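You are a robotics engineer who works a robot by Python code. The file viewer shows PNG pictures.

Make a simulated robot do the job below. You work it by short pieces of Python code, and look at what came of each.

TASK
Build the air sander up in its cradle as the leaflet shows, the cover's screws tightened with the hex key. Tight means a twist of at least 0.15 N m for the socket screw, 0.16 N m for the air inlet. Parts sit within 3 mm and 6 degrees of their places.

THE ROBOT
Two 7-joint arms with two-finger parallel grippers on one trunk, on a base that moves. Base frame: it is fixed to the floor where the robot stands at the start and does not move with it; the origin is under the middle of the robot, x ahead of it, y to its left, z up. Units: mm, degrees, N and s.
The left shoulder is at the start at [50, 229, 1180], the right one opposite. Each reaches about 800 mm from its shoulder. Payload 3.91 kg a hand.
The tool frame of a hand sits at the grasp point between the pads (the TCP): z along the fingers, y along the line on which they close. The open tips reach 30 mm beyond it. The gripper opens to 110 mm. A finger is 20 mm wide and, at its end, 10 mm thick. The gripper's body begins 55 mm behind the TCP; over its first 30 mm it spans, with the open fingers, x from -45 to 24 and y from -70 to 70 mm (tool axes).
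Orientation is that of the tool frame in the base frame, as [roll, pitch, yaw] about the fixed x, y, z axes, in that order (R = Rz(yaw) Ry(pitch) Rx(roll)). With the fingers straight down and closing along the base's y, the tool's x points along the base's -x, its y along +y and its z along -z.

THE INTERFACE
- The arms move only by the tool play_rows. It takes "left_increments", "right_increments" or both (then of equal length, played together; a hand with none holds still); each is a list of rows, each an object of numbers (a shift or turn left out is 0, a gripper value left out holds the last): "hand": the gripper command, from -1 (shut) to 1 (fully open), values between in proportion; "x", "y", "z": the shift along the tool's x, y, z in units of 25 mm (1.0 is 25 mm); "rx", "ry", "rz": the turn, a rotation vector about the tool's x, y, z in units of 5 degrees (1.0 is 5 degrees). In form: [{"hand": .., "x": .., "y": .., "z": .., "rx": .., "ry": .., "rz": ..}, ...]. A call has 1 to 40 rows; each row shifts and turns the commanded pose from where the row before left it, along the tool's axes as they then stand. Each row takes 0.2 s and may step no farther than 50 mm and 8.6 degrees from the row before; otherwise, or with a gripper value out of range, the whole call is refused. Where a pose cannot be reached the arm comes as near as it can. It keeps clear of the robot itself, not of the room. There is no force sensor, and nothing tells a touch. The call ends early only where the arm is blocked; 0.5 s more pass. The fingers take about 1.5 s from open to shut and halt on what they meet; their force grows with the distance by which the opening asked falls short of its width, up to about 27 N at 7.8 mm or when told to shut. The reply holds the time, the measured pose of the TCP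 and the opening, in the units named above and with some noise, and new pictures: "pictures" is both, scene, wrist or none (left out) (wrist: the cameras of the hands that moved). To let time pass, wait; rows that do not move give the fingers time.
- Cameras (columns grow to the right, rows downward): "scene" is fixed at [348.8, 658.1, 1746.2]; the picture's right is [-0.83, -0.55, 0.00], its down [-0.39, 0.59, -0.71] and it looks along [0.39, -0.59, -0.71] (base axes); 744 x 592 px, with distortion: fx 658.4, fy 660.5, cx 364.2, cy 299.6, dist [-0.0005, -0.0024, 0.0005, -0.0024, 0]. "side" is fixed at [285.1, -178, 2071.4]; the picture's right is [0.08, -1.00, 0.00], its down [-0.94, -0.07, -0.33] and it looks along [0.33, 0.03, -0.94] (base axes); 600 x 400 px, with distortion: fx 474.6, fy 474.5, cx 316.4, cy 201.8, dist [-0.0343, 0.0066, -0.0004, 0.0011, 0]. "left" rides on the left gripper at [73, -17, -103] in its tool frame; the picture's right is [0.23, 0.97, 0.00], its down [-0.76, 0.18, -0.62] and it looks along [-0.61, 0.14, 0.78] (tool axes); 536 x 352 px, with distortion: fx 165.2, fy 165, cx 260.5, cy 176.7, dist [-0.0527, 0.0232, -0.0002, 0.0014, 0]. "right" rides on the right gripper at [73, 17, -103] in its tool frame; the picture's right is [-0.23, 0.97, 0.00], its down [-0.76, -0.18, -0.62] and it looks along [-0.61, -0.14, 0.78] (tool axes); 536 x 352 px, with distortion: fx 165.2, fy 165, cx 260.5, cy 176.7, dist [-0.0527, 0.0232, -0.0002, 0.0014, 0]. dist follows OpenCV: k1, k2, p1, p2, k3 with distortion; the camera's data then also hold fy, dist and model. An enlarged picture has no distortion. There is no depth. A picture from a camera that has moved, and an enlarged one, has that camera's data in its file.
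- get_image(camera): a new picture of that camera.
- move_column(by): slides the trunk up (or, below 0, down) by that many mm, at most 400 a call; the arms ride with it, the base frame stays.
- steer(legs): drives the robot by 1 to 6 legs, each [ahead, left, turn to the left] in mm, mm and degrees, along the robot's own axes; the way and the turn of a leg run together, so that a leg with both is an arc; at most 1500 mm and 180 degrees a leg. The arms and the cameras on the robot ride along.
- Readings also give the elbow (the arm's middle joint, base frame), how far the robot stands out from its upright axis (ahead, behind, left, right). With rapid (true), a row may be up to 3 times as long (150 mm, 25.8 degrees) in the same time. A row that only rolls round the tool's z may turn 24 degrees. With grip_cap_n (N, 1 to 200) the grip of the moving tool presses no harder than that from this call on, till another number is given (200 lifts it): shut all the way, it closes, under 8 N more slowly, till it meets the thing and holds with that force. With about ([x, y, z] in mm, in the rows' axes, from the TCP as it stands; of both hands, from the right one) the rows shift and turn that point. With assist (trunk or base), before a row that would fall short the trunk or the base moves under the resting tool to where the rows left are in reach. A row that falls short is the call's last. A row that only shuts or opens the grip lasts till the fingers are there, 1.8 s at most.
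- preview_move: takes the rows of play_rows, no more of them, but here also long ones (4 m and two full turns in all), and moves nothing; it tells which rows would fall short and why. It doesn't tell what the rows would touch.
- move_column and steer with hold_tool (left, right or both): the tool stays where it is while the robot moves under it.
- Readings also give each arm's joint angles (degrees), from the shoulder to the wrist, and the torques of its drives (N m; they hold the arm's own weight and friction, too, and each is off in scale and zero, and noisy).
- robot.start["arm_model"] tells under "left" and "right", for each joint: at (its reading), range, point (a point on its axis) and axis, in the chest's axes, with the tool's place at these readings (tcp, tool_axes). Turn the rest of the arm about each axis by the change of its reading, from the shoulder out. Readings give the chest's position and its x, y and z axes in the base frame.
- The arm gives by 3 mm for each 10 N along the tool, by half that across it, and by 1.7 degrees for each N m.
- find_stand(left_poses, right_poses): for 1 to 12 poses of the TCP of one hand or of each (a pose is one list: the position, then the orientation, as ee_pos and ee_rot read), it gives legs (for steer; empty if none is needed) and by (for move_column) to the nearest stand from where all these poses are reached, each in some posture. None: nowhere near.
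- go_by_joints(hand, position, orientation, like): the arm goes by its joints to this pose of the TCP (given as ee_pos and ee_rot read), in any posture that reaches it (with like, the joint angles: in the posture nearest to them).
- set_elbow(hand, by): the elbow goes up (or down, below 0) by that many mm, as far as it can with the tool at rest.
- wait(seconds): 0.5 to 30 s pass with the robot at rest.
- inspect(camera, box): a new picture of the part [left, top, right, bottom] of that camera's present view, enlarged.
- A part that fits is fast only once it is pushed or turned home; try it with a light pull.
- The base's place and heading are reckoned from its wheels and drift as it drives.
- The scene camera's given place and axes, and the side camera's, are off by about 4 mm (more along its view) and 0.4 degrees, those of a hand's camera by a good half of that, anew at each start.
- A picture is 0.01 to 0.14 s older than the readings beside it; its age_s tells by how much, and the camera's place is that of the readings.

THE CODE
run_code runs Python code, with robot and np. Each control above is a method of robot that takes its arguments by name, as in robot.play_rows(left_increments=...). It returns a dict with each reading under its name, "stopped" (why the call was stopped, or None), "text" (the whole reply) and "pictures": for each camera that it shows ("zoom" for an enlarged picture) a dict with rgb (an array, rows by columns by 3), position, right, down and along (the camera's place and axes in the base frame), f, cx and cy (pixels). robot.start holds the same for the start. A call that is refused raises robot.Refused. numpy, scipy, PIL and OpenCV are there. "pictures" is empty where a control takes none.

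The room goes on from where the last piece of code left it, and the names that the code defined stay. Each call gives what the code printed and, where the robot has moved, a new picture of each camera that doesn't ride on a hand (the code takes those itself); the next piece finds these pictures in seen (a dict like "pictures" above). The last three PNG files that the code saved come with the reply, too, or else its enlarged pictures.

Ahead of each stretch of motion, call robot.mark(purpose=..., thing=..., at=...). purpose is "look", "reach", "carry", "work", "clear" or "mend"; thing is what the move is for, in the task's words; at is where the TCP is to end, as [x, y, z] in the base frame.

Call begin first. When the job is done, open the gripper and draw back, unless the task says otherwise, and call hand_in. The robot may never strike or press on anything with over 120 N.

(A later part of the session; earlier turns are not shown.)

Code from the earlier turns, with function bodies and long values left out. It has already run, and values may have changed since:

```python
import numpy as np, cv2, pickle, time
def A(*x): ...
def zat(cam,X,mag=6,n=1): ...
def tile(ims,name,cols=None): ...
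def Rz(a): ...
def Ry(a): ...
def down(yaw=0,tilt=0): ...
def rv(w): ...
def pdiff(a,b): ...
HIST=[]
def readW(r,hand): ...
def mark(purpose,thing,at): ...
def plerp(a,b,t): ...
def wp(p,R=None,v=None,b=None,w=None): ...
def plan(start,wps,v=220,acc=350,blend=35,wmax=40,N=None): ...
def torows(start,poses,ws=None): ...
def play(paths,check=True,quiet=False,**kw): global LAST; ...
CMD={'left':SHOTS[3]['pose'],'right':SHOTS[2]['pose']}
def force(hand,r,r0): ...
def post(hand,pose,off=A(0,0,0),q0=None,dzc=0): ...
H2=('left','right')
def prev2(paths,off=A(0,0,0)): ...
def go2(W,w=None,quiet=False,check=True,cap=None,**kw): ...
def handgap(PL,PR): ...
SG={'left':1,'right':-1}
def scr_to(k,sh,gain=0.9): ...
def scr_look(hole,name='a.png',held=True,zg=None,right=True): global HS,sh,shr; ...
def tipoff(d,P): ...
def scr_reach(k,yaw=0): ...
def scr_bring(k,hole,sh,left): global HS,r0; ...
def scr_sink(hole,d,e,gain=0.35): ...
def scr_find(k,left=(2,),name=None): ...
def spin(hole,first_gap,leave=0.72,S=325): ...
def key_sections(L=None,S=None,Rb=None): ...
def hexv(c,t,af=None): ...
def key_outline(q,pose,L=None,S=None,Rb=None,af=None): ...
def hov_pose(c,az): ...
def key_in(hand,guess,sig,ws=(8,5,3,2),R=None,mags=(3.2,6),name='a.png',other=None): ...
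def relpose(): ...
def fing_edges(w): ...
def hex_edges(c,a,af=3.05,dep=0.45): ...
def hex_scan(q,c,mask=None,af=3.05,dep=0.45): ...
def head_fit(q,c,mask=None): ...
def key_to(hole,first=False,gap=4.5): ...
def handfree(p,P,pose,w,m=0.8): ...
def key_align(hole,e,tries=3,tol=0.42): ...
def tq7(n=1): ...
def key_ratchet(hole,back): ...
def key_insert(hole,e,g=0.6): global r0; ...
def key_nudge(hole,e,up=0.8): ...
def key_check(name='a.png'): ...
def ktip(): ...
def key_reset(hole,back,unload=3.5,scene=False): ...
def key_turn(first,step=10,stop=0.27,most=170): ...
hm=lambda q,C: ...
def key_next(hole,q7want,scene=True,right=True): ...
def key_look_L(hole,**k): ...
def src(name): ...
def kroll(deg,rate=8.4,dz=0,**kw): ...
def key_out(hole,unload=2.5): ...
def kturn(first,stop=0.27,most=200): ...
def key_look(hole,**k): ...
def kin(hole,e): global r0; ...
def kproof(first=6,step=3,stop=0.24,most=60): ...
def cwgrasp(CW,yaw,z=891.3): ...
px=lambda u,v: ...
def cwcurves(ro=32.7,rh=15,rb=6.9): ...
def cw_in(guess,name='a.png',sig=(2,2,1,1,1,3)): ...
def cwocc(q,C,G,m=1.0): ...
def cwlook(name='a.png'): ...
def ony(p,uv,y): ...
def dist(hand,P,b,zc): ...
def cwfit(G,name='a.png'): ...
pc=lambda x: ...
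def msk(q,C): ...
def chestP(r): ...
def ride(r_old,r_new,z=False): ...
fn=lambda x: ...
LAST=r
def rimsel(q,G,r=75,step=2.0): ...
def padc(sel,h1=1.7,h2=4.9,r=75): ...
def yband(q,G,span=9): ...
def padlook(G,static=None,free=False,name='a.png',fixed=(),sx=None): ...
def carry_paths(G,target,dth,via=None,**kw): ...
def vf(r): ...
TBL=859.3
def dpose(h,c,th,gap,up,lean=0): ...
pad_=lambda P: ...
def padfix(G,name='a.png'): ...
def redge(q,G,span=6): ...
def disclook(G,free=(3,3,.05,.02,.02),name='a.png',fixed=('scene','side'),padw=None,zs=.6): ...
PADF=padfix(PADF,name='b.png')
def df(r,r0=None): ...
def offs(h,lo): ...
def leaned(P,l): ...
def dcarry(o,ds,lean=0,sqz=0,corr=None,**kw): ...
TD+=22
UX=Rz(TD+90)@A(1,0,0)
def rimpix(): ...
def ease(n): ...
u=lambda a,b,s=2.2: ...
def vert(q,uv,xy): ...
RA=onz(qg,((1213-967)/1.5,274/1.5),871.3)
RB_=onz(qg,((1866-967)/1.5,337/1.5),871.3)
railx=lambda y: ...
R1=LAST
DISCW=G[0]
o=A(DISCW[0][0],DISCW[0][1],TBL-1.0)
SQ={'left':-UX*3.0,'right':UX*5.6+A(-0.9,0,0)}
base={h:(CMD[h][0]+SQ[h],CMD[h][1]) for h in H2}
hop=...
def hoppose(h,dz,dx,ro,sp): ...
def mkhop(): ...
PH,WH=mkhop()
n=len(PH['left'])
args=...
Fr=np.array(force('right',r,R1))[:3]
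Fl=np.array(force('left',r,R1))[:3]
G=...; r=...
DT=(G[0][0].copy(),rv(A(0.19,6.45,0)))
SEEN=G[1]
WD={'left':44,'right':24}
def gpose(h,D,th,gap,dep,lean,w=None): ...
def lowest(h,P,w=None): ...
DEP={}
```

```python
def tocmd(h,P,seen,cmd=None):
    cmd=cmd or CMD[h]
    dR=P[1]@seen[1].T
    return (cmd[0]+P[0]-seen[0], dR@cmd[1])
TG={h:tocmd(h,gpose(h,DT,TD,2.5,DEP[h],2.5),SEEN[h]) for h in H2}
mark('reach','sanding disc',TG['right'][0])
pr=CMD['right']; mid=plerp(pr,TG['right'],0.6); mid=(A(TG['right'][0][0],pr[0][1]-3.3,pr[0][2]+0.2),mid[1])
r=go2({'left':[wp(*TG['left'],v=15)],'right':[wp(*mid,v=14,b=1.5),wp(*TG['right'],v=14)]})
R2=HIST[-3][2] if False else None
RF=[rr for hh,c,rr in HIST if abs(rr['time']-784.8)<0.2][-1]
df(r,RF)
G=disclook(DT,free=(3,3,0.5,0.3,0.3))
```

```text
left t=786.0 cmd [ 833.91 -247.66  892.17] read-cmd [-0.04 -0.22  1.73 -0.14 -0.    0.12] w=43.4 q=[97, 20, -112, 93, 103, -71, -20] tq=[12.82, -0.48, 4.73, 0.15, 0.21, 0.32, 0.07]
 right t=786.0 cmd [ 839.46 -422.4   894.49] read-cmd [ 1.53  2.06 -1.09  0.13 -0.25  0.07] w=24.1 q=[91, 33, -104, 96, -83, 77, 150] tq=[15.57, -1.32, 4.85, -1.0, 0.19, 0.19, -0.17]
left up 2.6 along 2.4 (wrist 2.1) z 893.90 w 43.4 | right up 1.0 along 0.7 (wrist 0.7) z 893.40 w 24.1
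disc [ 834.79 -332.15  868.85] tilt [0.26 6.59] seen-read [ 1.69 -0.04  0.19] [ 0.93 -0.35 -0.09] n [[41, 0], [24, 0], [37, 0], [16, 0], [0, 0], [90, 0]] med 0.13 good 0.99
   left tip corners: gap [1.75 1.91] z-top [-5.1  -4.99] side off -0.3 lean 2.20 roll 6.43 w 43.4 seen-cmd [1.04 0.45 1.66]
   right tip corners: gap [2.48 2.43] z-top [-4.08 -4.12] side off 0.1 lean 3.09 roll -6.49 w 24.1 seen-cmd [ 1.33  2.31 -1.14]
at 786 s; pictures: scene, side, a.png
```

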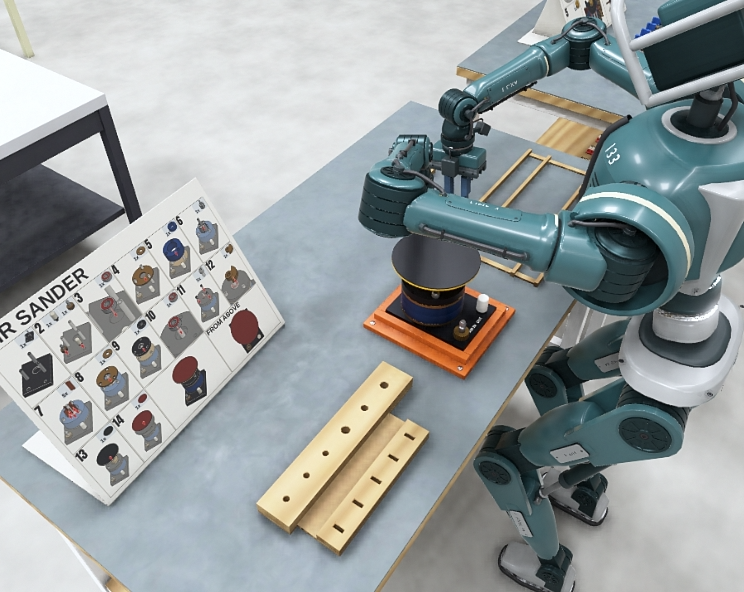

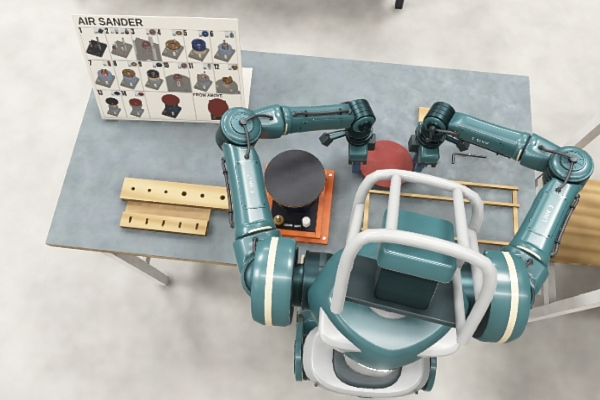

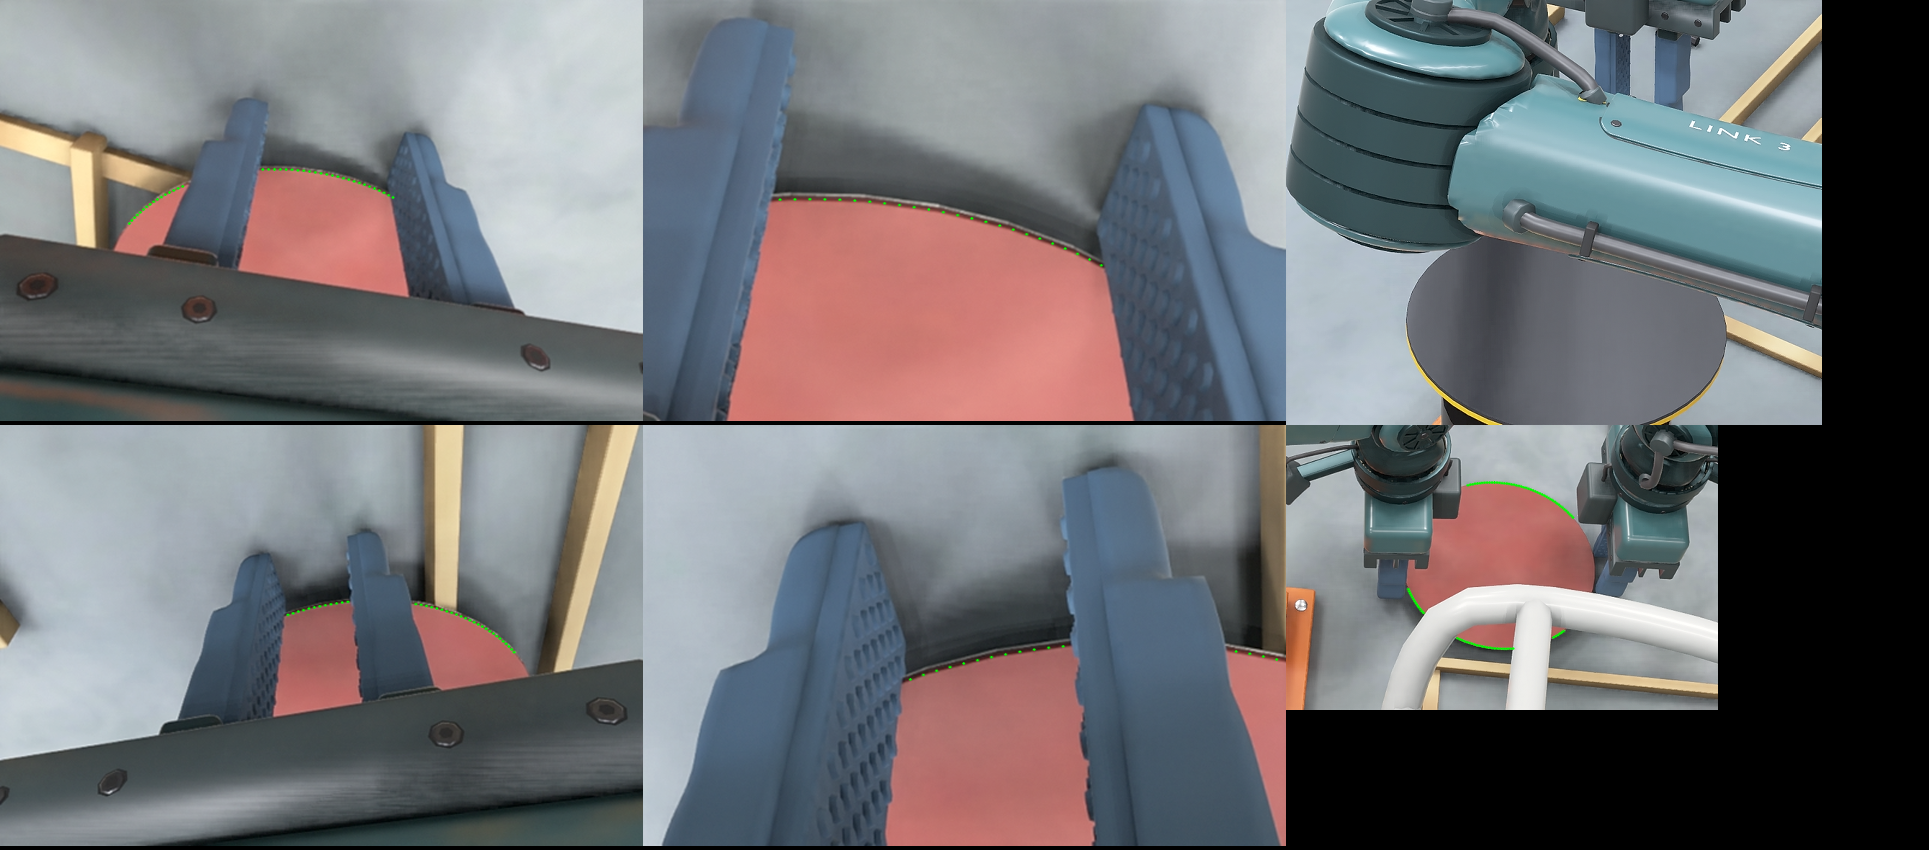

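```python
SEEN=G[1]; R2=LAST
SQ={'left':-UX*(1.8+0.4+4.6)+A(0,0,-0.3),'right':UX*(2.45+0.4+5.2+1.2)+A(0,0,-1.3)}
base={h:(CMD[h][0]+SQ[h],CMD[h][1]) for h in H2}
oc=DT[0].copy()
def carrypaths(start,ds,o,**kw):
    P,_=plan((np.zeros(3),np.eye(3)),ds,**kw)
    return {h:([(o+R@(start[h][0]-o)+d,R@start[h][1]) for d,R in P],None) for h in H2}
LV=DT[1].T
for th in (10,14,19,24):
    Rf=Rz(th-TD)@LV; dest=A(PADF[0][0],PADF[0][1],PADF[0][2]+18)-oc
    ds=[wp(A(0,0,25),LV,b=10),wp(A(-10,20,dest[2]+12),Rz((th-TD)*0.3)@LV,b=60),wp(dest+A(0,0,8),Rf,b=6),wp(dest,Rf)]
    PP=carrypaths(base,ds,oc,v=130,acc=200)
    print(th,len(PP['left'][0]),[post(h,PP[h][0][-1]) for h in H2],handgap(PP['left'][0][-1],PP['right'][0][-1]))
    print(prev2({h:([base[h]]+PP[h][0],[None]*(1+len(PP[h][0]))) for h in H2}))
```

```text
10 20 [[121, 76, -105, 133, 107, -94, -24], [115, -5, -99, 91, -64, 77, 172]] 60.36815253149968
Traceback (most recent call last):
  File "code293", line 14, in <module>
    print(prev2({h:([base[h]]+PP[h][0],[None]*(1+len(PP[h][0]))) for h in H2}))
          ~~~~~^^^^^^^^^^^^^^^^^^^^^^^^^^^^^^^^^^^^^^^^^^^^^^^^^^^^^^^^^^^^^^^
ValueError: too many values to unpack (expected 2)
at 786 s; pictures: none, as the robot has not moved
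```

```python
def pv(PP,pre=None):
    args={h+'_increments':torows(CMD[h],([pre[h]] if pre else [])+PP[h][0],[None]*((1 if pre else 0)+len(PP[h][0]))) for h in PP}
    return robot.preview_move(**args)['text']
for th in (14,19,24,30):
    Rf=Rz(th-TD)@LV; dest=A(PADF[0][0],PADF[0][1],PADF[0][2]+18)-oc
    ds=[wp(A(0,0,25),LV,b=10),wp(A(-10,20,dest[2]+12),Rz((th-TD)*0.3)@LV,b=60),wp(dest+A(0,0,8),Rf,b=6),wp(dest,Rf)]
    PP=carrypaths(base,ds,oc,v=130,acc=200)
    print(th,len(PP['left'][0]),[post(h,PP[h][0][-1]) for h in H2],handgap(PP['left'][0][-1],PP['right'][0][-1]))
    print(pv(PP,base))
for hh,c,r in HIST:
    if 716<r['time']<733: print(hh,'%.1f'%r['time'],c[0],pdiff(readW(r,hh),c),np.round(r[hh+'_joint angles']).astype(int),r['chest position'],np.round(np.degrees(np.arctan2(c[1][1,0],c[1][0,0])),1))
print(LAST['chest position'])
```

```text
14 20 [[123, 77, -106, 134, 107, -94, -19], [104, -4, -89, 89, -75, 88, 170]] 60.36815253149965
every row is in reach
19 20 [[124, 77, -107, 136, 107, -94, -13], [104, -5, -89, 87, -75, 88, 164]] 60.368152531499675
every row is in reach
24 20 [[125, 78, -108, 137, 107, -93, -7], [104, -5, -89, 85, -75, 88, 157]] 60.36815253149968
every row is in reach
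30 20 [[126, 78, -108, 139, 108, -93, 0], [104, -6, -89, 83, -74, 89, 150]] 60.36815253149963
every row is in reach
left 717.2 [ 943.98 -394.22  918.24] [-1.34  1.53 -0.14  1.22  0.41 -0.1 ] [  92  -15 -110   38  108  -78  -12] [386.2, -301.8, 1153.5] 116.9
right 717.2 [1013.88 -527.99  919.09] [ 0.24 -7.21  0.11 -0.77 -0.78  0.25] [ 88  24 -96  47 -84  84  85] [386.2, -301.8, 1153.5] -63.3
left 717.8 [ 943.98 -394.22  918.24] [-1.34  1.53 -0.14  1.31  0.45 -0.2 ] [  92  -15 -110   38  108  -78  -12] [386.2, -301.8, 1153.5] 116.9
right 717.8 [1013.88 -527.99  919.09] [ 0.24 -7.21  0.11 -0.77 -0.78  0.15] [ 88  24 -96  47 -84  84  85] [386.2, -301.8, 1153.5] -63.3
left 719.6 [ 943.98 -394.22  954.24] [-0.64  1.73 -1.44  1.31  0.45 -0.3 ] [  96  -14 -108   39  108  -81  -12] [386.6, -302.2, 1153.5] 116.9
right 719.6 [1013.88 -527.99  955.09] [ 0.34 -7.31 -0.09 -0.91 -0.74  0.06] [ 91  25 -95  48 -84  87  86] [386.6, -302.2, 1153.5] -63.3
left 720.1 [ 943.98 -394.22  954.24] [-0.64  1.73 -1.34  1.31  0.45 -0.3 ] [  96  -14 -108   39  108  -81  -12] [386.6, -302.2, 1153.5] 116.9
right 720.1 [1013.88 -527.99  955.09] [ 0.44 -7.31  0.01 -0.91 -0.74  0.06] [ 91  25 -95  48 -84  87  86] [386.6, -302.2, 1153.5] -63.3
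left 725.8 [ 688.08  -24.17 1048.61] [-2.52 -0.2  -0.51  1.38  0.52 -0.  ] [ 129   78 -110  137  109  -95   -7] [388.4, -302.8, 1149.1] 113.9
right 725.8 [ 750.87 -161.43 1049.46] [-1.33 -9.4  -0.66 -1.2  -0.36  0.18] [106  -6 -90  84 -73  88 157] [388.4, -302.8, 1149.1] -66.3
left 726.4 [ 688.08  -24.17 1048.61] [-2.62  0.2  -0.41  1.38  0.52 -0.  ] [ 129   78 -110  137  109  -95   -7] [388.4, -302.8, 1149.1] 113.9
right 726.4 [ 750.87 -161.43 1049.46] [-1.43 -9.1  -0.56 -1.2  -0.36  0.18] [106  -6 -90  84 -73  88 157] [388.4, -302.8, 1149.1] -66.3
left 727.7 [ 689.92  -22.05 1032.95] [-3.19  2.59 -0.45  1.25  0.57 -0.5 ] [ 127   79 -111  138  106  -93   -8] [388.4, -302.8, 1149.1] 113.9
right 727.7 [ 752.72 -159.31 1033.8 ] [-2.39 -8.02 -0.7  -1.04 -0.73 -0.24] [105  -7 -91  85 -75  86 158] [388.4, -302.8, 1149.1] -66.3
left 728.3 [ 689.92  -22.05 1032.95] [-3.19  2.59 -0.45  1.16  0.53 -0.5 ] [ 127   79 -111  138  106  -93   -8] [388.4, -302.8, 1149.1] 113.9
right 728.3 [ 752.72 -159.31 1033.8 ] [-2.39 -8.02 -0.8  -1.   -0.82 -0.25] [105  -7 -92  85 -75  86 158] [388.4, -302.8, 1149.1] -66.3
left 730.0 [ 690.32  -22.05 1022.95] [-2.98  1.19  0.25  1.16  0.53 -0.3 ] [ 125   79 -112  138  105  -92   -8] [388.1, -302.8, 1149.1] 113.9
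right 730.0 [ 753.12 -159.31 1023.8 ] [-2.29 -7.71 -2.4  -1.   -0.82  0.05] [104  -7 -92  85 -75  85 157] [388.1, -302.8, 1149.1] -66.3
left 730.5 [ 690.32  -22.05 1022.95] [-2.88  1.19  0.15  1.16  0.53 -0.3 ] [ 125   79 -112  138  105  -92   -8] [388.2, -302.8, 1149.1] 113.9
right 730.5 [ 753.12 -159.31 1023.8 ] [-2.29 -7.71 -2.6  -0.95 -0.69 -0.04] [104  -7 -92  85 -75  85 157] [388.2, -302.8, 1149.1] -66.3
left 732.3 [ 690.32  -22.05 1014.55] [-4.28  0.99  4.05  1.02  0.58 -0.31] [ 126   79 -114  138  103  -91   -8] [388.4, -301.5, 1151.3] 113.9
right 732.3 [ 753.12 -159.31 1016.4 ] [-2.49 -9.01  1.8  -0.64 -0.88  0.04] [103  -6 -93  86 -76  84 158] [388.4, -301.5, 1151.3] -66.3
left 732.8 [ 690.32  -22.05 1014.55] [-4.38  0.99  4.05  1.02  0.58 -0.31] [ 126   79 -114  138  103  -91   -8] [388.5, -301.5, 1151.2] 113.9
right 732.8 [ 753.12 -159.31 1016.4 ] [-2.49 -9.01  1.8  -0.64 -0.88  0.04] [103  -6 -93  86 -76  84 158] [388.5, -301.5, 1151.2] -66.3
[389.0, -300.6, 1151.6]
at 786 s; pictures: scene, side
```

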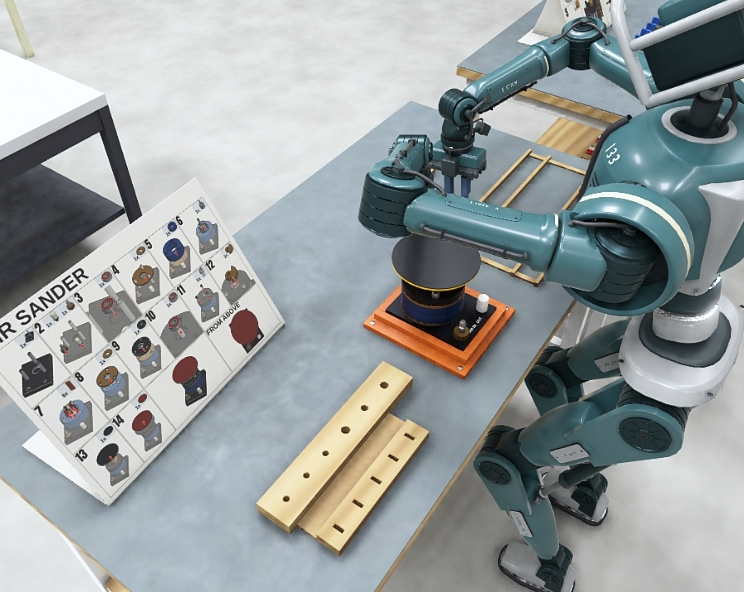

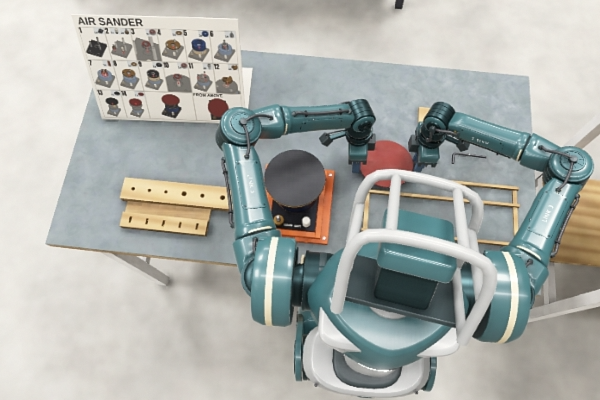

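```python
th=24; Rf=Rz(th-TD)@LV
ds=[wp(A(0,0,25),LV,b=10),wp(A(-10,20,dest[2]+12),Rz((th-TD)*0.3)@LV,b=60),wp(dest+A(0,0,8),Rf,b=6),wp(dest,Rf)]
PP=carrypaths(base,ds,oc,v=130,acc=200)
print([post('right',P)[6] for P in PP['right'][0][::2]])
SQ={'left':-UX*6.8+A(0,0,-0.3),'right':UX*8.5+A(0,0,-1.3)}
base={h:(CMD[h][0]+SQ[h],CMD[h][1]) for h in H2}
mark('work','sanding disc',base['right'][0])
r=go2({h:[wp(base[h][0],v=10)] for h in H2},check=False)
df(r,R2)
a0=rimpix(); print(a0)
Fr=np.array(force('right',r,R2))[:3]; Fl=np.array(force('left',r,R2))[:3]
print(Fl,Fr)
if -20<Fr@UX<-8:
    P1=carrypaths(CMD,[wp(A(0,0,25),LV)],oc,v=60,acc=150)
    mark('carry','sanding disc',P1['right'][0][-1][0])
    r=play(P1,check=False)
    df(r,R2)
    a1=rimpix(); print(a1)
```

```text
[151, 155, 155, 153, 152, 155, 156, 157, 158, 157]
 left t=787.2 cmd [ 834.14 -254.45  891.87] read-cmd [-0.07  3.68  1.23  0.36  0.12  0.32] w=43.9 q=[98, 19, -113, 92, 104, -70, -20] tq=[13.35, -3.75, 7.01, 0.59, 0.76, 1.6, 0.03]
 right t=787.2 cmd [ 839.16 -413.9   893.19] read-cmd [ 1.21 -2.44  0.31 -0.46 -0.47  0.07] w=24.1 q=[91, 32, -105, 96, -83, 77, 150] tq=[13.06, -9.41, 5.08, 0.12, 1.4, -2.39, -0.09]
left up -0.8 along 7.5 (wrist 6.4) z 893.10 w 43.9 | right up 9.2 along 15.5 (wrist 13.0) z 893.50 w 24.1
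left top at z 25.03 roll -0.22 pitch 2.3 (n 46) | right top at z 25.53 roll -0.72 pitch 5.7 (n 46)
None
[ 0.09  7.46 -0.77] [ -0.06 -15.51   9.15]
 left t=788.9 cmd [ 831.58 -254.38  916.4 ] read-cmd [1.39 3.4  0.4  0.96 0.28 0.27] w=44.0 q=[102, 21, -113, 98, 99, -69, -14] tq=[12.76, -3.38, 8.56, 0.62, 0.5, 2.5, -0.04]
 right t=788.9 cmd [ 836.4  -413.82  918.8 ] read-cmd [ 2.38 -2.53 -3.3  -0.89  0.17 -0.22] w=24.2 q=[95, 34, -104, 102, -88, 76, 156] tq=[16.14, -7.98, 6.95, -0.04, 1.08, -2.4, -0.08]
left up -0.6 along 11.6 (wrist 10.0) z 916.80 w 44.0 | right up 2.4 along 14.4 (wrist 12.5) z 915.50 w 24.2
left top at z 25.28 roll -0.20 pitch 3.0 (n 48) | right top at z 25.87 roll -0.56 pitch 4.7 (n 45)
None
at 789 s; pictures: scene, side, 2978_zoom.png, 2979_zoom.png, 2980_zoom.png
```

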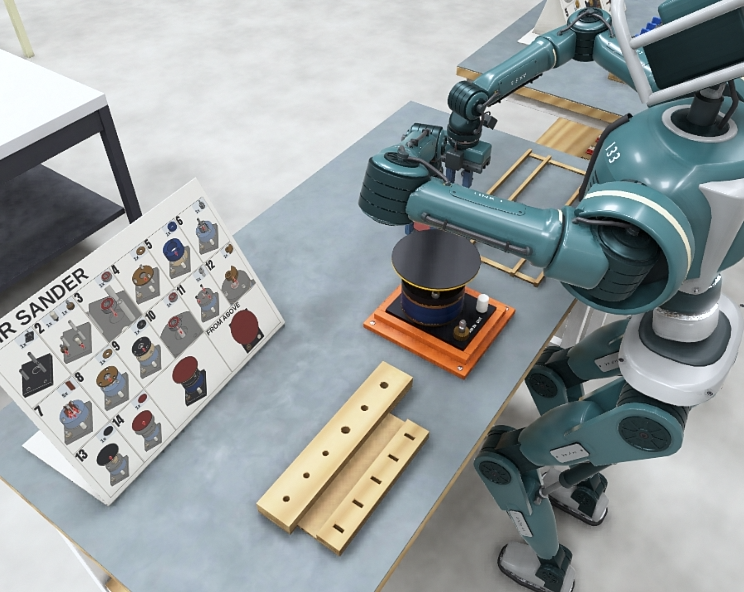

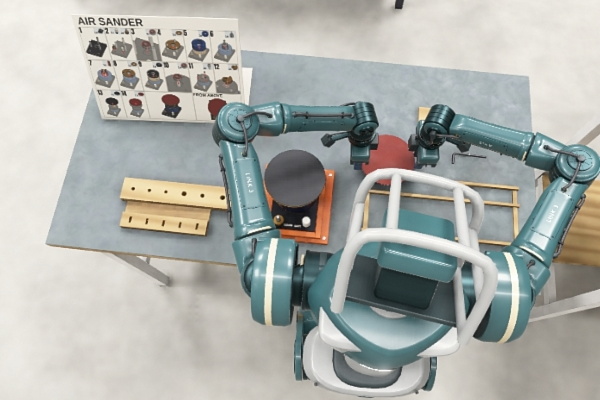

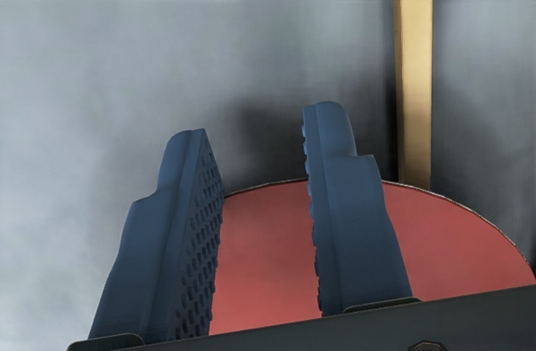

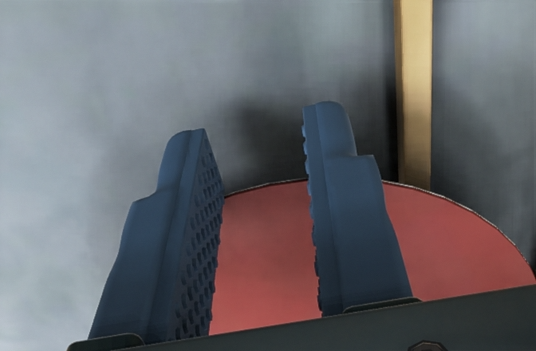

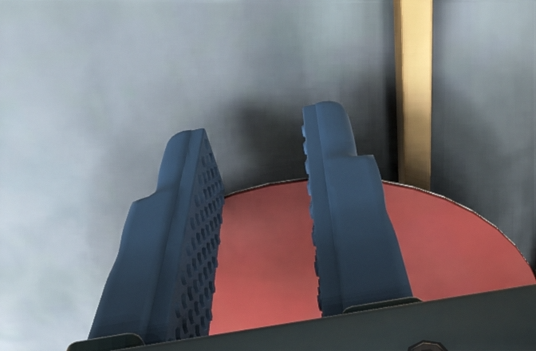

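```python
oc2=oc+A(0,0,25); dest=A(PADF[0][0],PADF[0][1],PADF[0][2]+16)-oc2+A(0.5,1.0,0)
Rf=Rz(22)
ds=[wp(A(-8,16,dest[2]+14),Rz(7),b=65),wp(dest+A(0,0,10),Rf,b=8),wp(dest,Rf)]
PP=carrypaths(CMD,ds,oc2,v=150,acc=220)
# clearance of the fingertips from the pad along the way
cl=[]
for P in PP['left'][0]:
    Q=P[0]+np.array([A(x,y,30.5) for x in(-10,10) for y in(-32,-22,22,32)])@P[1].T
    d=np.hypot(*(Q[:,:2]-PADF[0][:2]).T).min()-75; cl.append((round(d),round(Q[:,2].min()-PADF[0][2])))
print(len(cl),cl)
assert all(d>25 or z>7 for d,z in cl)
rimpix()
mark('carry','sanding disc',PP['right'][0][-1][0])
r=play(PP,check=True)
df(r,R2)
rimpix()
G=disclook((A(PADF[0][0],PADF[0][1],PADF[0][2]+15),np.eye(3)),free=(4,4,4,2,2),padw=PADF)
print('off pad',G[0][0]-PADF[0])
```

```text
16 [(97, -112), (95, -100), (92, -79), (88, -50), (82, -21), (67, 4), (41, 18), (12, 20), (-16, 20), (-45, 19), (-65, 19), (-57, 19), (-33, 18), (-14, 18), (-5, 12), (-4, 8)]
left top at z 25.27 roll -0.16 pitch 3.0 (n 47) | right top at z 25.87 roll -0.56 pitch 4.7 (n 45)
 left t=792.5 cmd [ 686.84  -22.85 1040.58] read-cmd [-0.6   1.79  0.92  0.73  0.27  0.48] w=44.3 q=[125, 79, -108, 137, 107, -95, -7] tq=[5.68, -7.28, 4.95, -0.63, 0.94, 3.32, -0.18]
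 right t=792.5 cmd [ 751.03 -168.88 1042.98] read-cmd [ 4.81 -1.51 -3.28 -1.03 -0.35 -0.02] w=24.4 q=[106, -6, -93, 84, -72, 86, 156] tq=[13.81, -4.92, 7.66, -1.72, 1.12, -3.51, -0.07]
left up 10.4 along 16.3 (wrist 14.0) z 1041.50 w 44.3 | right up 2.7 along 18.7 (wrist 17.3) z 1039.70 w 24.4
left top at z 25.35 roll -0.04 pitch 0.8 (n 45) | right top at z 26.01 roll -0.01 pitch 4.2 (n 46)
disc [ 720.92  -94.67 1016.46] tilt [0.73 0.43] seen-read [0.55 0.55 0.47] [ 0.53 -0.51  0.26] n [[42, 36], [23, 30], [38, 36], [18, 24], [40, 40], [114, 56]] med 0.19 good 0.97
   left tip corners: gap [-0.61 -0.65] z-top [-4.81 -4.68] side off 0.1 lean 1.69 roll -0.09 w 44.3 seen-cmd [0.32 2.84 1.86]
   right tip corners: gap [-0.76 -0.93] z-top [-4.77 -4.66] side off 0.5 lean 1.52 roll -0.34 w 24.4 seen-cmd [ 4.48 -2.19 -2.59]
off pad [ 2.5   0.11 14.36]
at 793 s; pictures: scene, side, a.png
```

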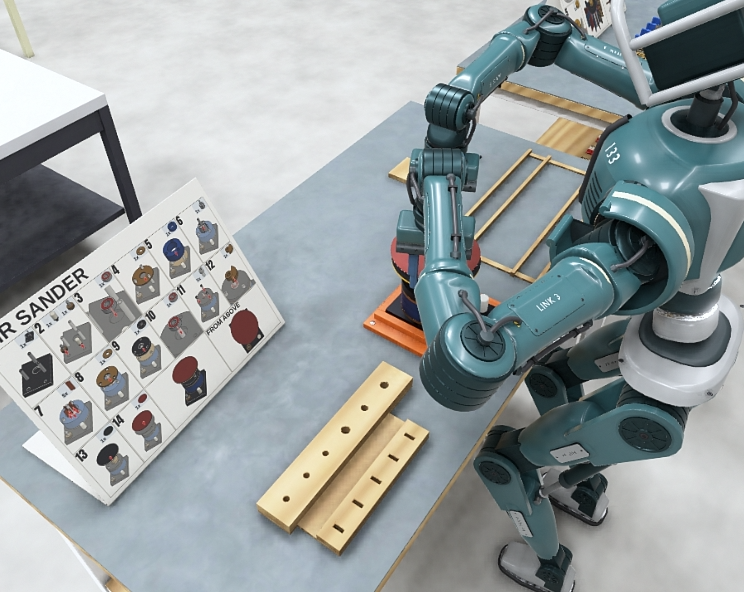

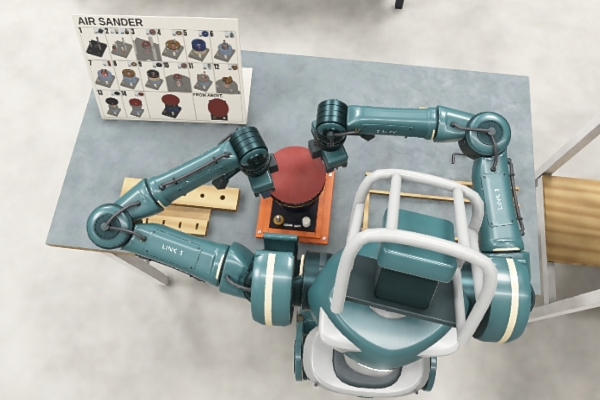

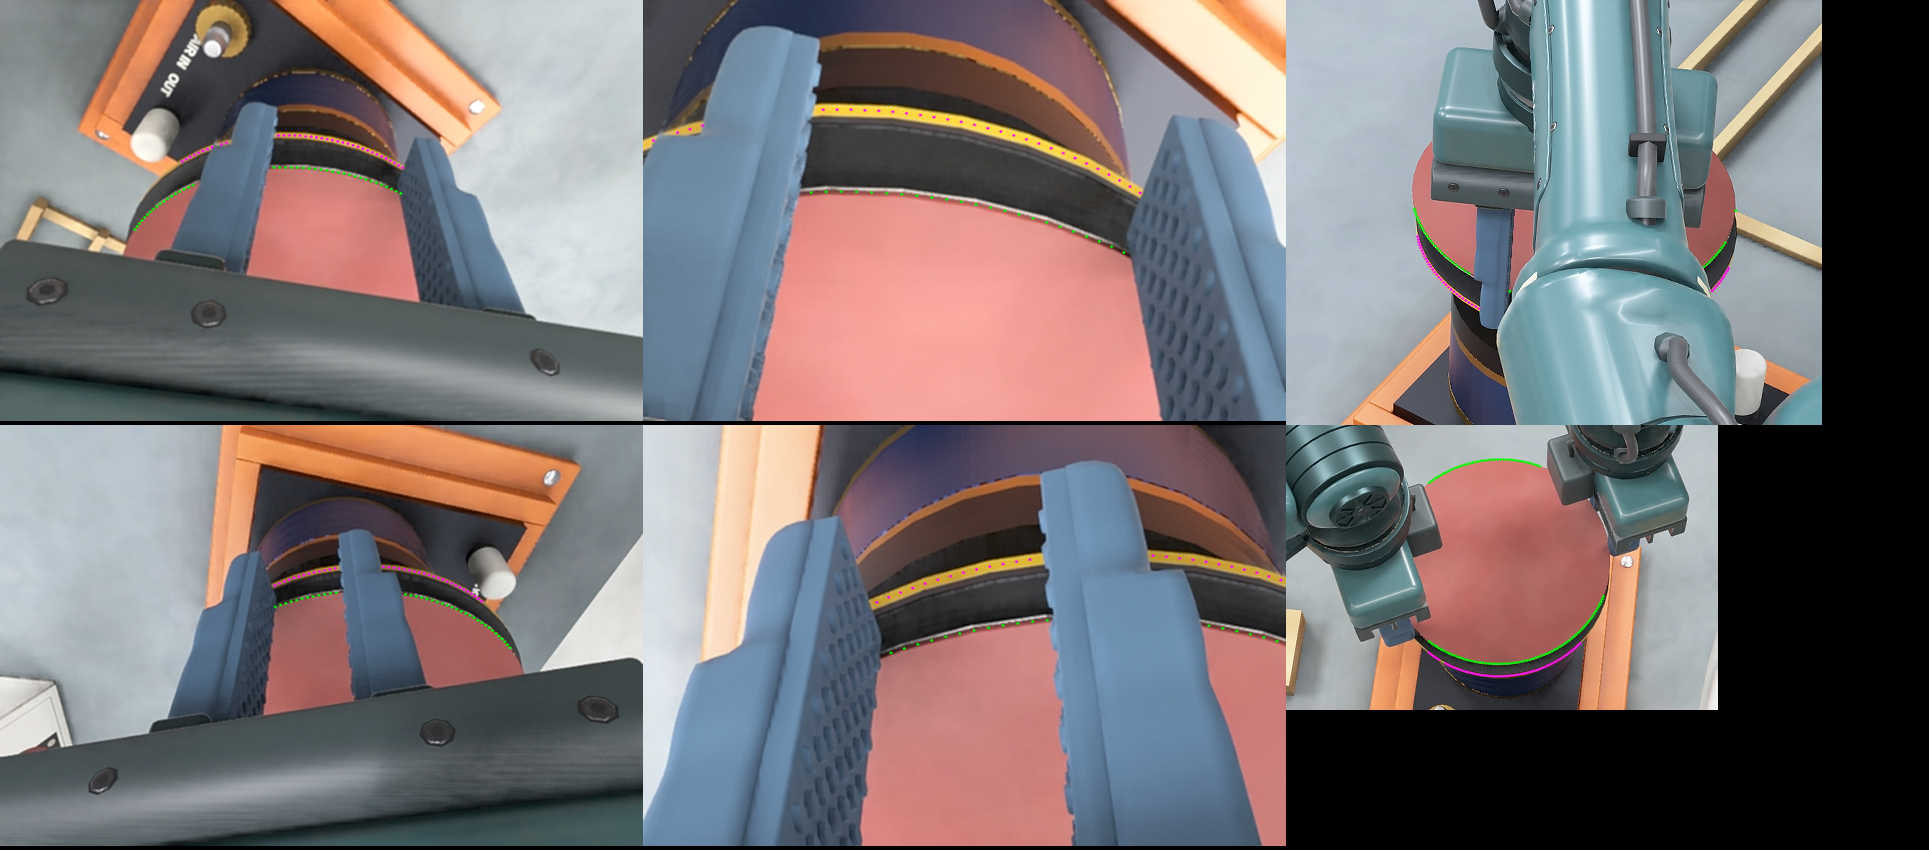

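```python
R3=LAST; UX=Rz(24+90)@A(1,0,0); TD=24
D={'left':A(-2.6,-0.1,-9.0)+UX*2.6,'right':A(-2.6,-0.1,-7.2)-UX*2.6}
mark('carry','sanding disc',CMD['right'][0]+D['right'])
r=go2({h:[wp(CMD[h][0]+D[h]*A(1,1,0.6),v=14,b=2),wp(CMD[h][0]+D[h],v=10)] for h in H2})
df(r,R3); df(r,R2)
G=disclook((A(PADF[0][0],PADF[0][1],PADF[0][2]+6.3),np.eye(3)),free=(4,4,4,2,2),padw=PADF)
print('off pad',G[0][0]-PADF[0])
```

```text
left t=793.9 cmd [ 683.18  -20.58 1031.58] read-cmd [-0.45  0.39  1.92  0.27  0.06  0.28] w=44.1 q=[124, 80, -108, 139, 106, -94, -7] tq=[4.96, -4.83, 4.1, -0.57, 0.29, 1.17, 0.02]
 right t=793.9 cmd [ 749.49 -171.36 1035.78] read-cmd [ 1.86  0.54 -1.28 -0.48 -0.11  0.08] w=24.4 q=[106, -6, -93, 85, -73, 85, 156] tq=[13.88, -0.19, 5.79, -2.11, 0.43, -0.96, -0.12]
left up 0.9 along -11.7 (wrist 10.2) z 1033.50 w 44.1 | right up -2.2 along -13.4 (wrist 12.0) z 1034.50 w 24.4
left up 11.5 along 5.6 (wrist 3.9) z 1033.50 w 44.1 | right up 0.5 along 4.9 (wrist 5.3) z 1034.50 w 24.4
disc [ 716.94  -94.38 1008.81] tilt [0.3  0.08] seen-read [0.63 0.16 0.56] [ 0.67 -1.96 -0.03] n [[39, 28], [24, 24], [41, 30], [18, 20], [33, 44], [68, 36]] med 0.23 good 0.92
   left tip corners: gap [-0.8  -0.78] z-top [-5.46 -5.39] side off -0.0 lean 2.12 roll -0.15 w 44.1 seen-cmd [0.15 0.99 1.79]
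   right tip corners: gap [-0.15 -0.28] z-top [-4.07 -3.87] side off 0.4 lean 2.10 roll -0.42 w 24.4 seen-cmd [ 2.51 -0.29 -1.72]
off pad [-1.48  0.4   6.71]
at 794 s; pictures: scene, side, a.png
```

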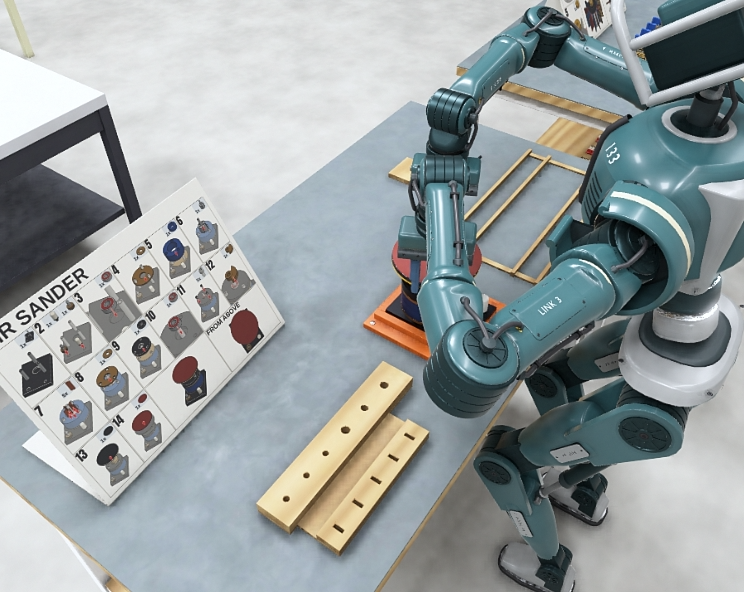

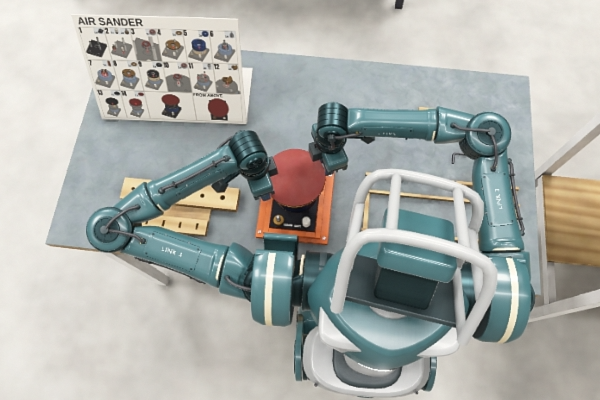

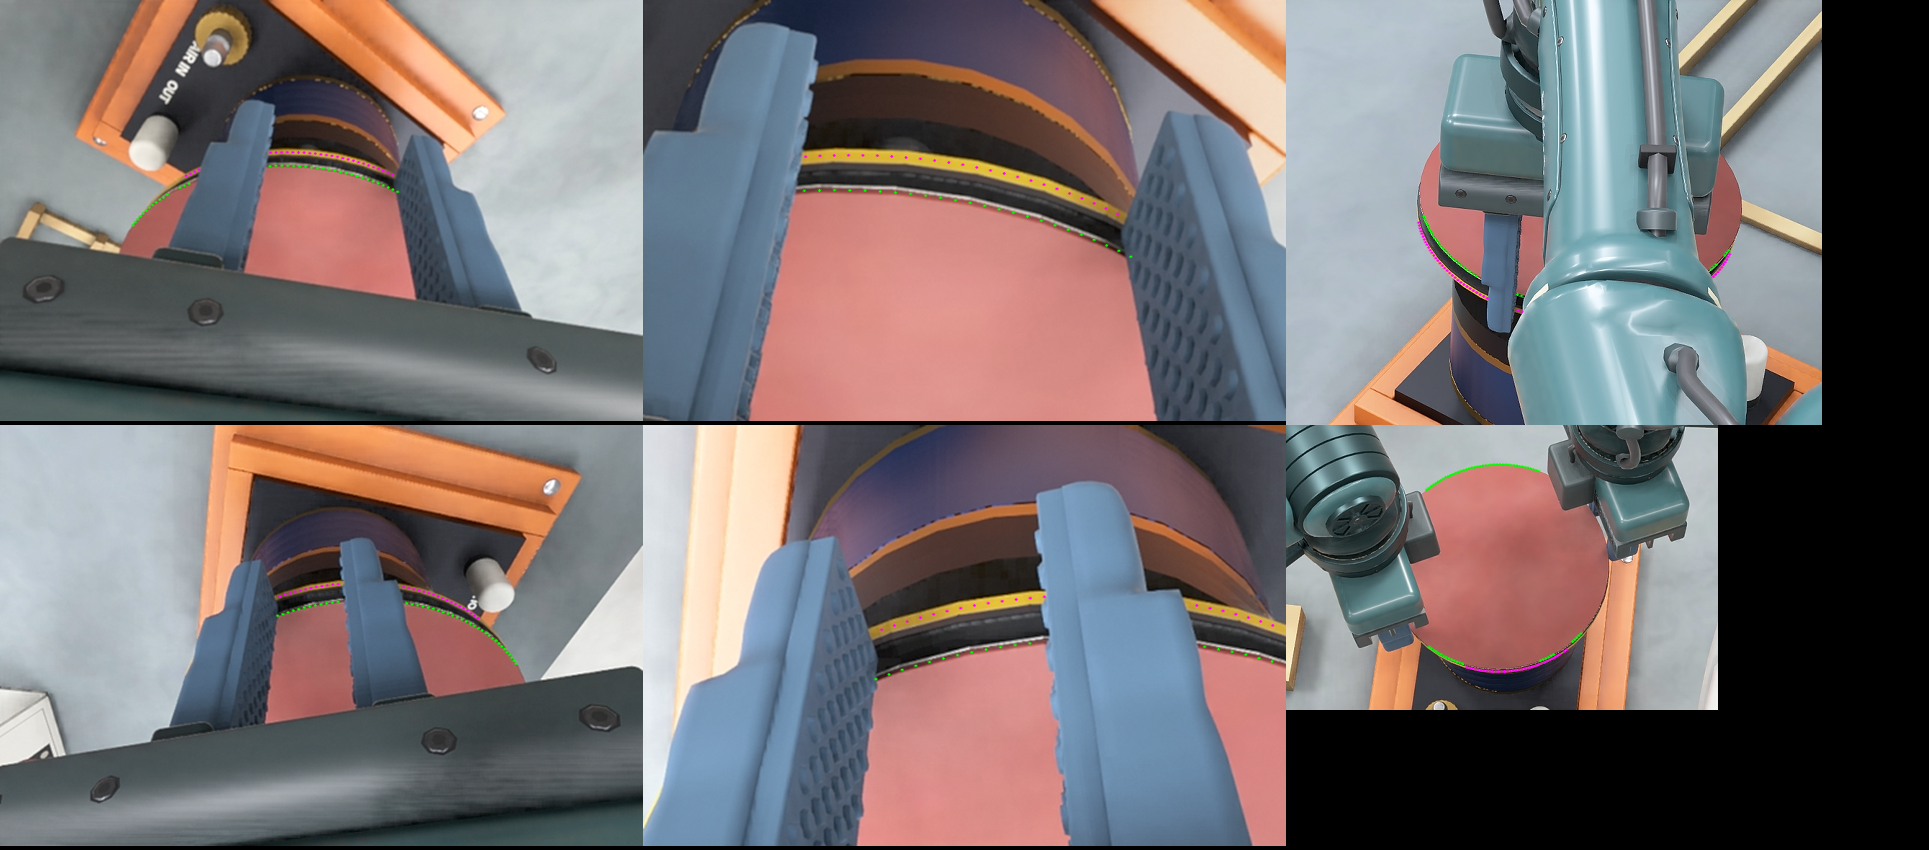

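```python
R4=LAST
D={'left':A(1.8,-0.4,-1.2),'right':A(1.8,-0.4,-1.8)}
mark('carry','sanding disc',CMD['right'][0]+D['right'])
r=go2({h:[wp(CMD[h][0]+D[h],v=6,b=0.5),wp(CMD[h][0]+D[h]+SG[h]*UX*4.2,v=5)] for h in H2})
df(r,R4)
G=disclook((A(PADF[0][0],PADF[0][1],PADF[0][2]+1.3),np.eye(3)),free=(4,4,3,1,1),padw=PADF)
print('off pad',G[0][0]-PADF[0])
```

```text
left t=796.4 cmd [ 683.28  -17.14 1030.38] read-cmd [-0.17  1.66  2.12  0.04 -0.15  0.08] w=43.6 q=[124, 81, -108, 138, 105, -94, -8] tq=[5.17, -4.93, 3.71, -1.24, 0.06, 0.05, 0.06]
 right t=796.4 cmd [ 753.   -175.6  1033.98] read-cmd [ 0.37  0.69 -2.08 -0.04 -0.13  0.07] w=24.0 q=[106, -5, -93, 86, -73, 84, 156] tq=[15.24, 2.05, 4.89, -2.45, 0.1, 0.2, -0.1]
left up -1.0 along -6.0 (wrist 5.2) z 1032.50 w 43.6 | right up -2.1 along -6.4 (wrist 5.5) z 1031.90 w 24.0
disc [ 717.47  -94.63 1002.22] tilt [ 0.27 -1.31] seen-read [ 0.47 -1.06  0.55] [ 0.98 -0.69  0.24] n [[17, 28], [8, 24], [21, 28], [1, 19], [27, 43], [110, 0]] med 0.30 good 0.83
   left tip corners: gap [1.62 2.22] z-top [1.73 0.86] side off -1.0 lean 2.49 roll -0.15 w 43.6 seen-cmd [0.49 0.61 2.32]
   right tip corners: gap [2.45 2.65] z-top [0.08 0.74] side off -0.7 lean 2.53 roll -0.29 w 24.0 seen-cmd [-0.19  0.44 -1.45]
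off pad [-0.95  0.15  0.12]
at 796 s; pictures: scene, side, a.png
```

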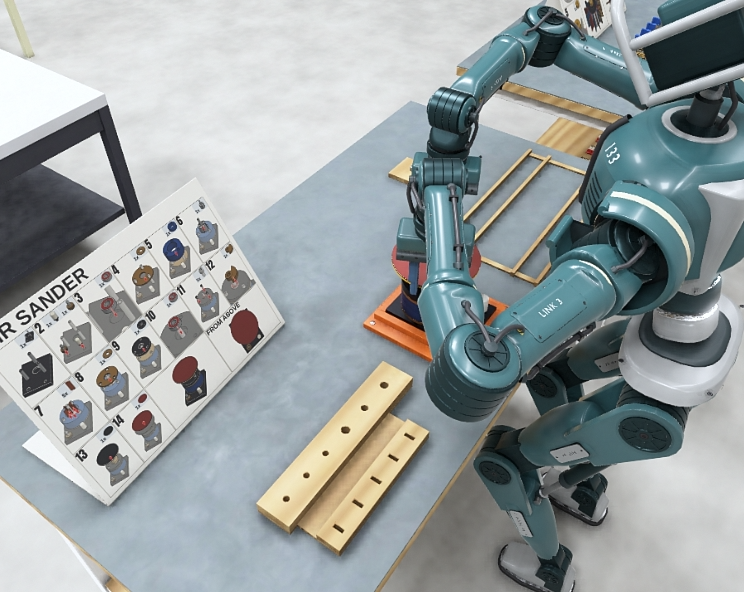

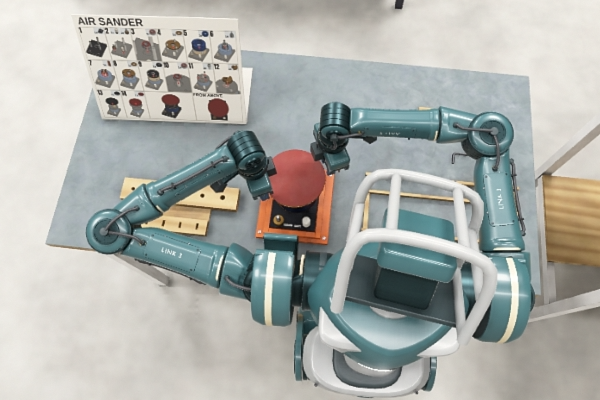

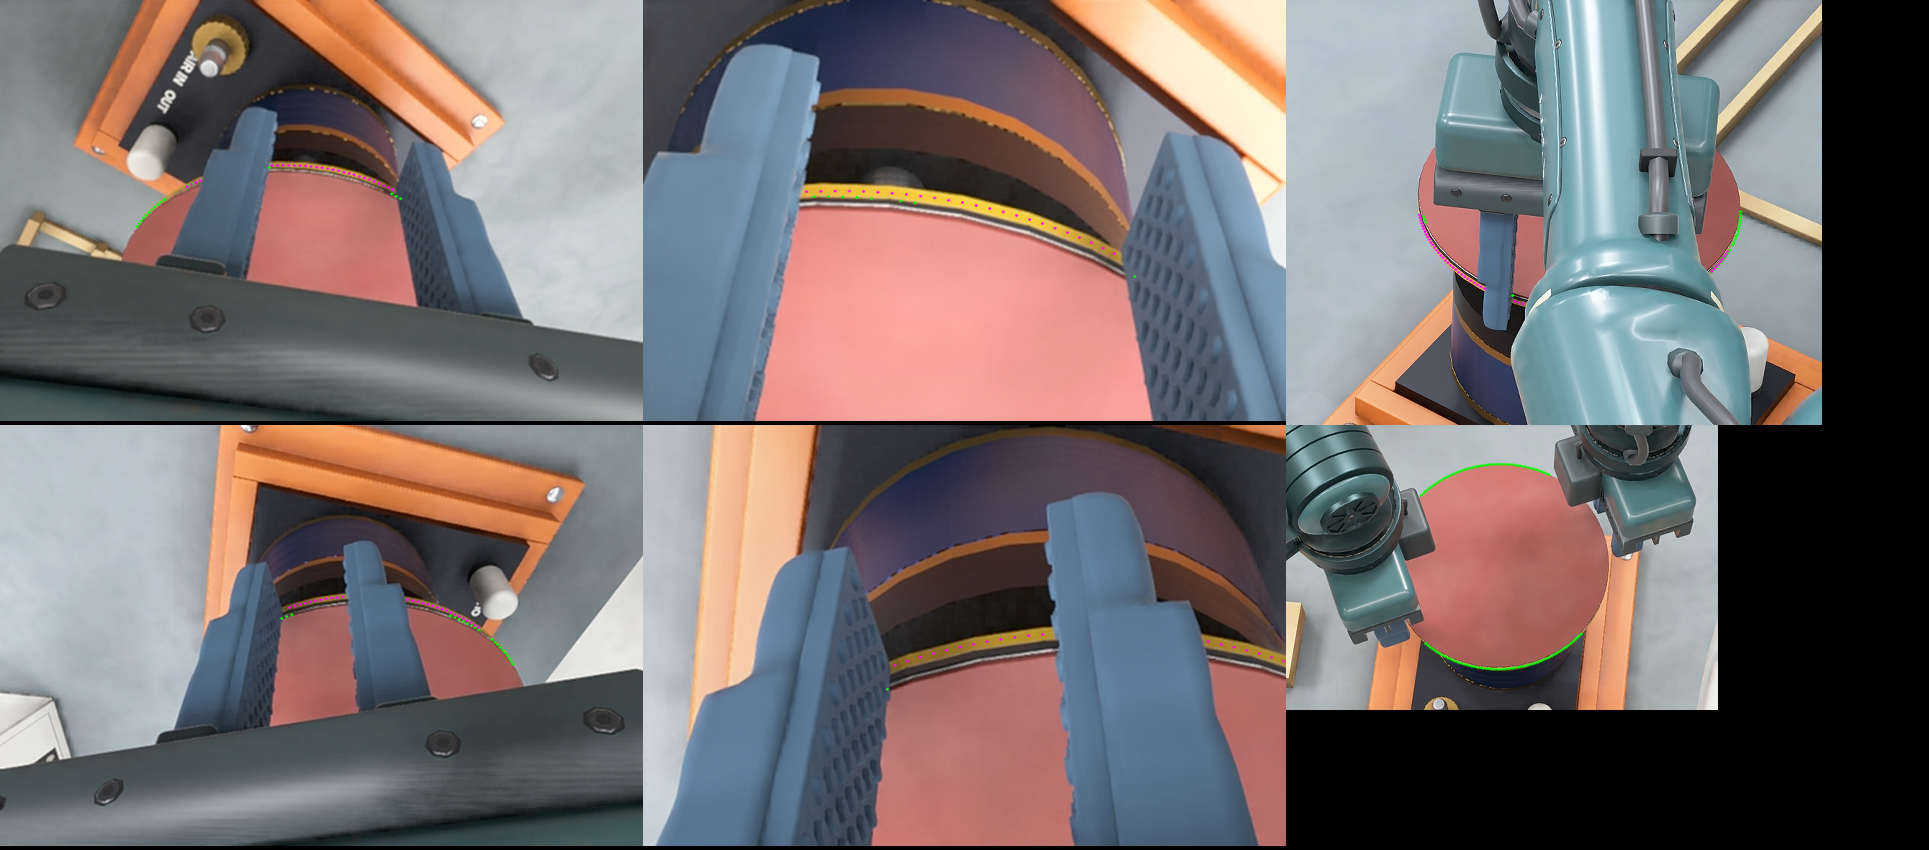

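```python
Gd=(A(PADF[0][0],PADF[0][1],PADF[0][2]+1.2),np.eye(3))
G=disclook(Gd,free=(4,4,0.1,0.02,0.02),padw=PADF)
print('off pad',G[0][0]-PADF[0])
z1=zat('side',Gd[0],mag=6,n=3); z2=zat('scene',Gd[0],mag=6,n=3)
tile([cv2.resize(z1['rgb'],None,fx=1.7,fy=1.7,interpolation=cv2.INTER_CUBIC),cv2.resize(z2['rgb'],None,fx=1.2,fy=1.2,interpolation=cv2.INTER_CUBIC)],'b.png',cols=2)
```

```text
disc [ 717.48  -94.64 1003.35] tilt [ 0.   -0.01] seen-read [ 0.79 -1.23  0.21] [ 0.95 -0.5  -0.08] n [[16, 28], [1, 24], [24, 28], [13, 18], [27, 43], [111, 0]] med 0.34 good 0.74
   left tip corners: gap [1.3  2.02] z-top [-0.58 -0.46] side off -1.3 lean 2.49 roll -0.17 w 43.6 seen-cmd [0.81 0.44 1.99]
   right tip corners: gap [2.27 2.45] z-top [-0.72 -0.6 ] side off -0.6 lean 2.53 roll -0.26 w 24.0 seen-cmd [-0.22  0.63 -1.76]
off pad [-0.94  0.14  1.25]
at 796 s; pictures: a.png
```

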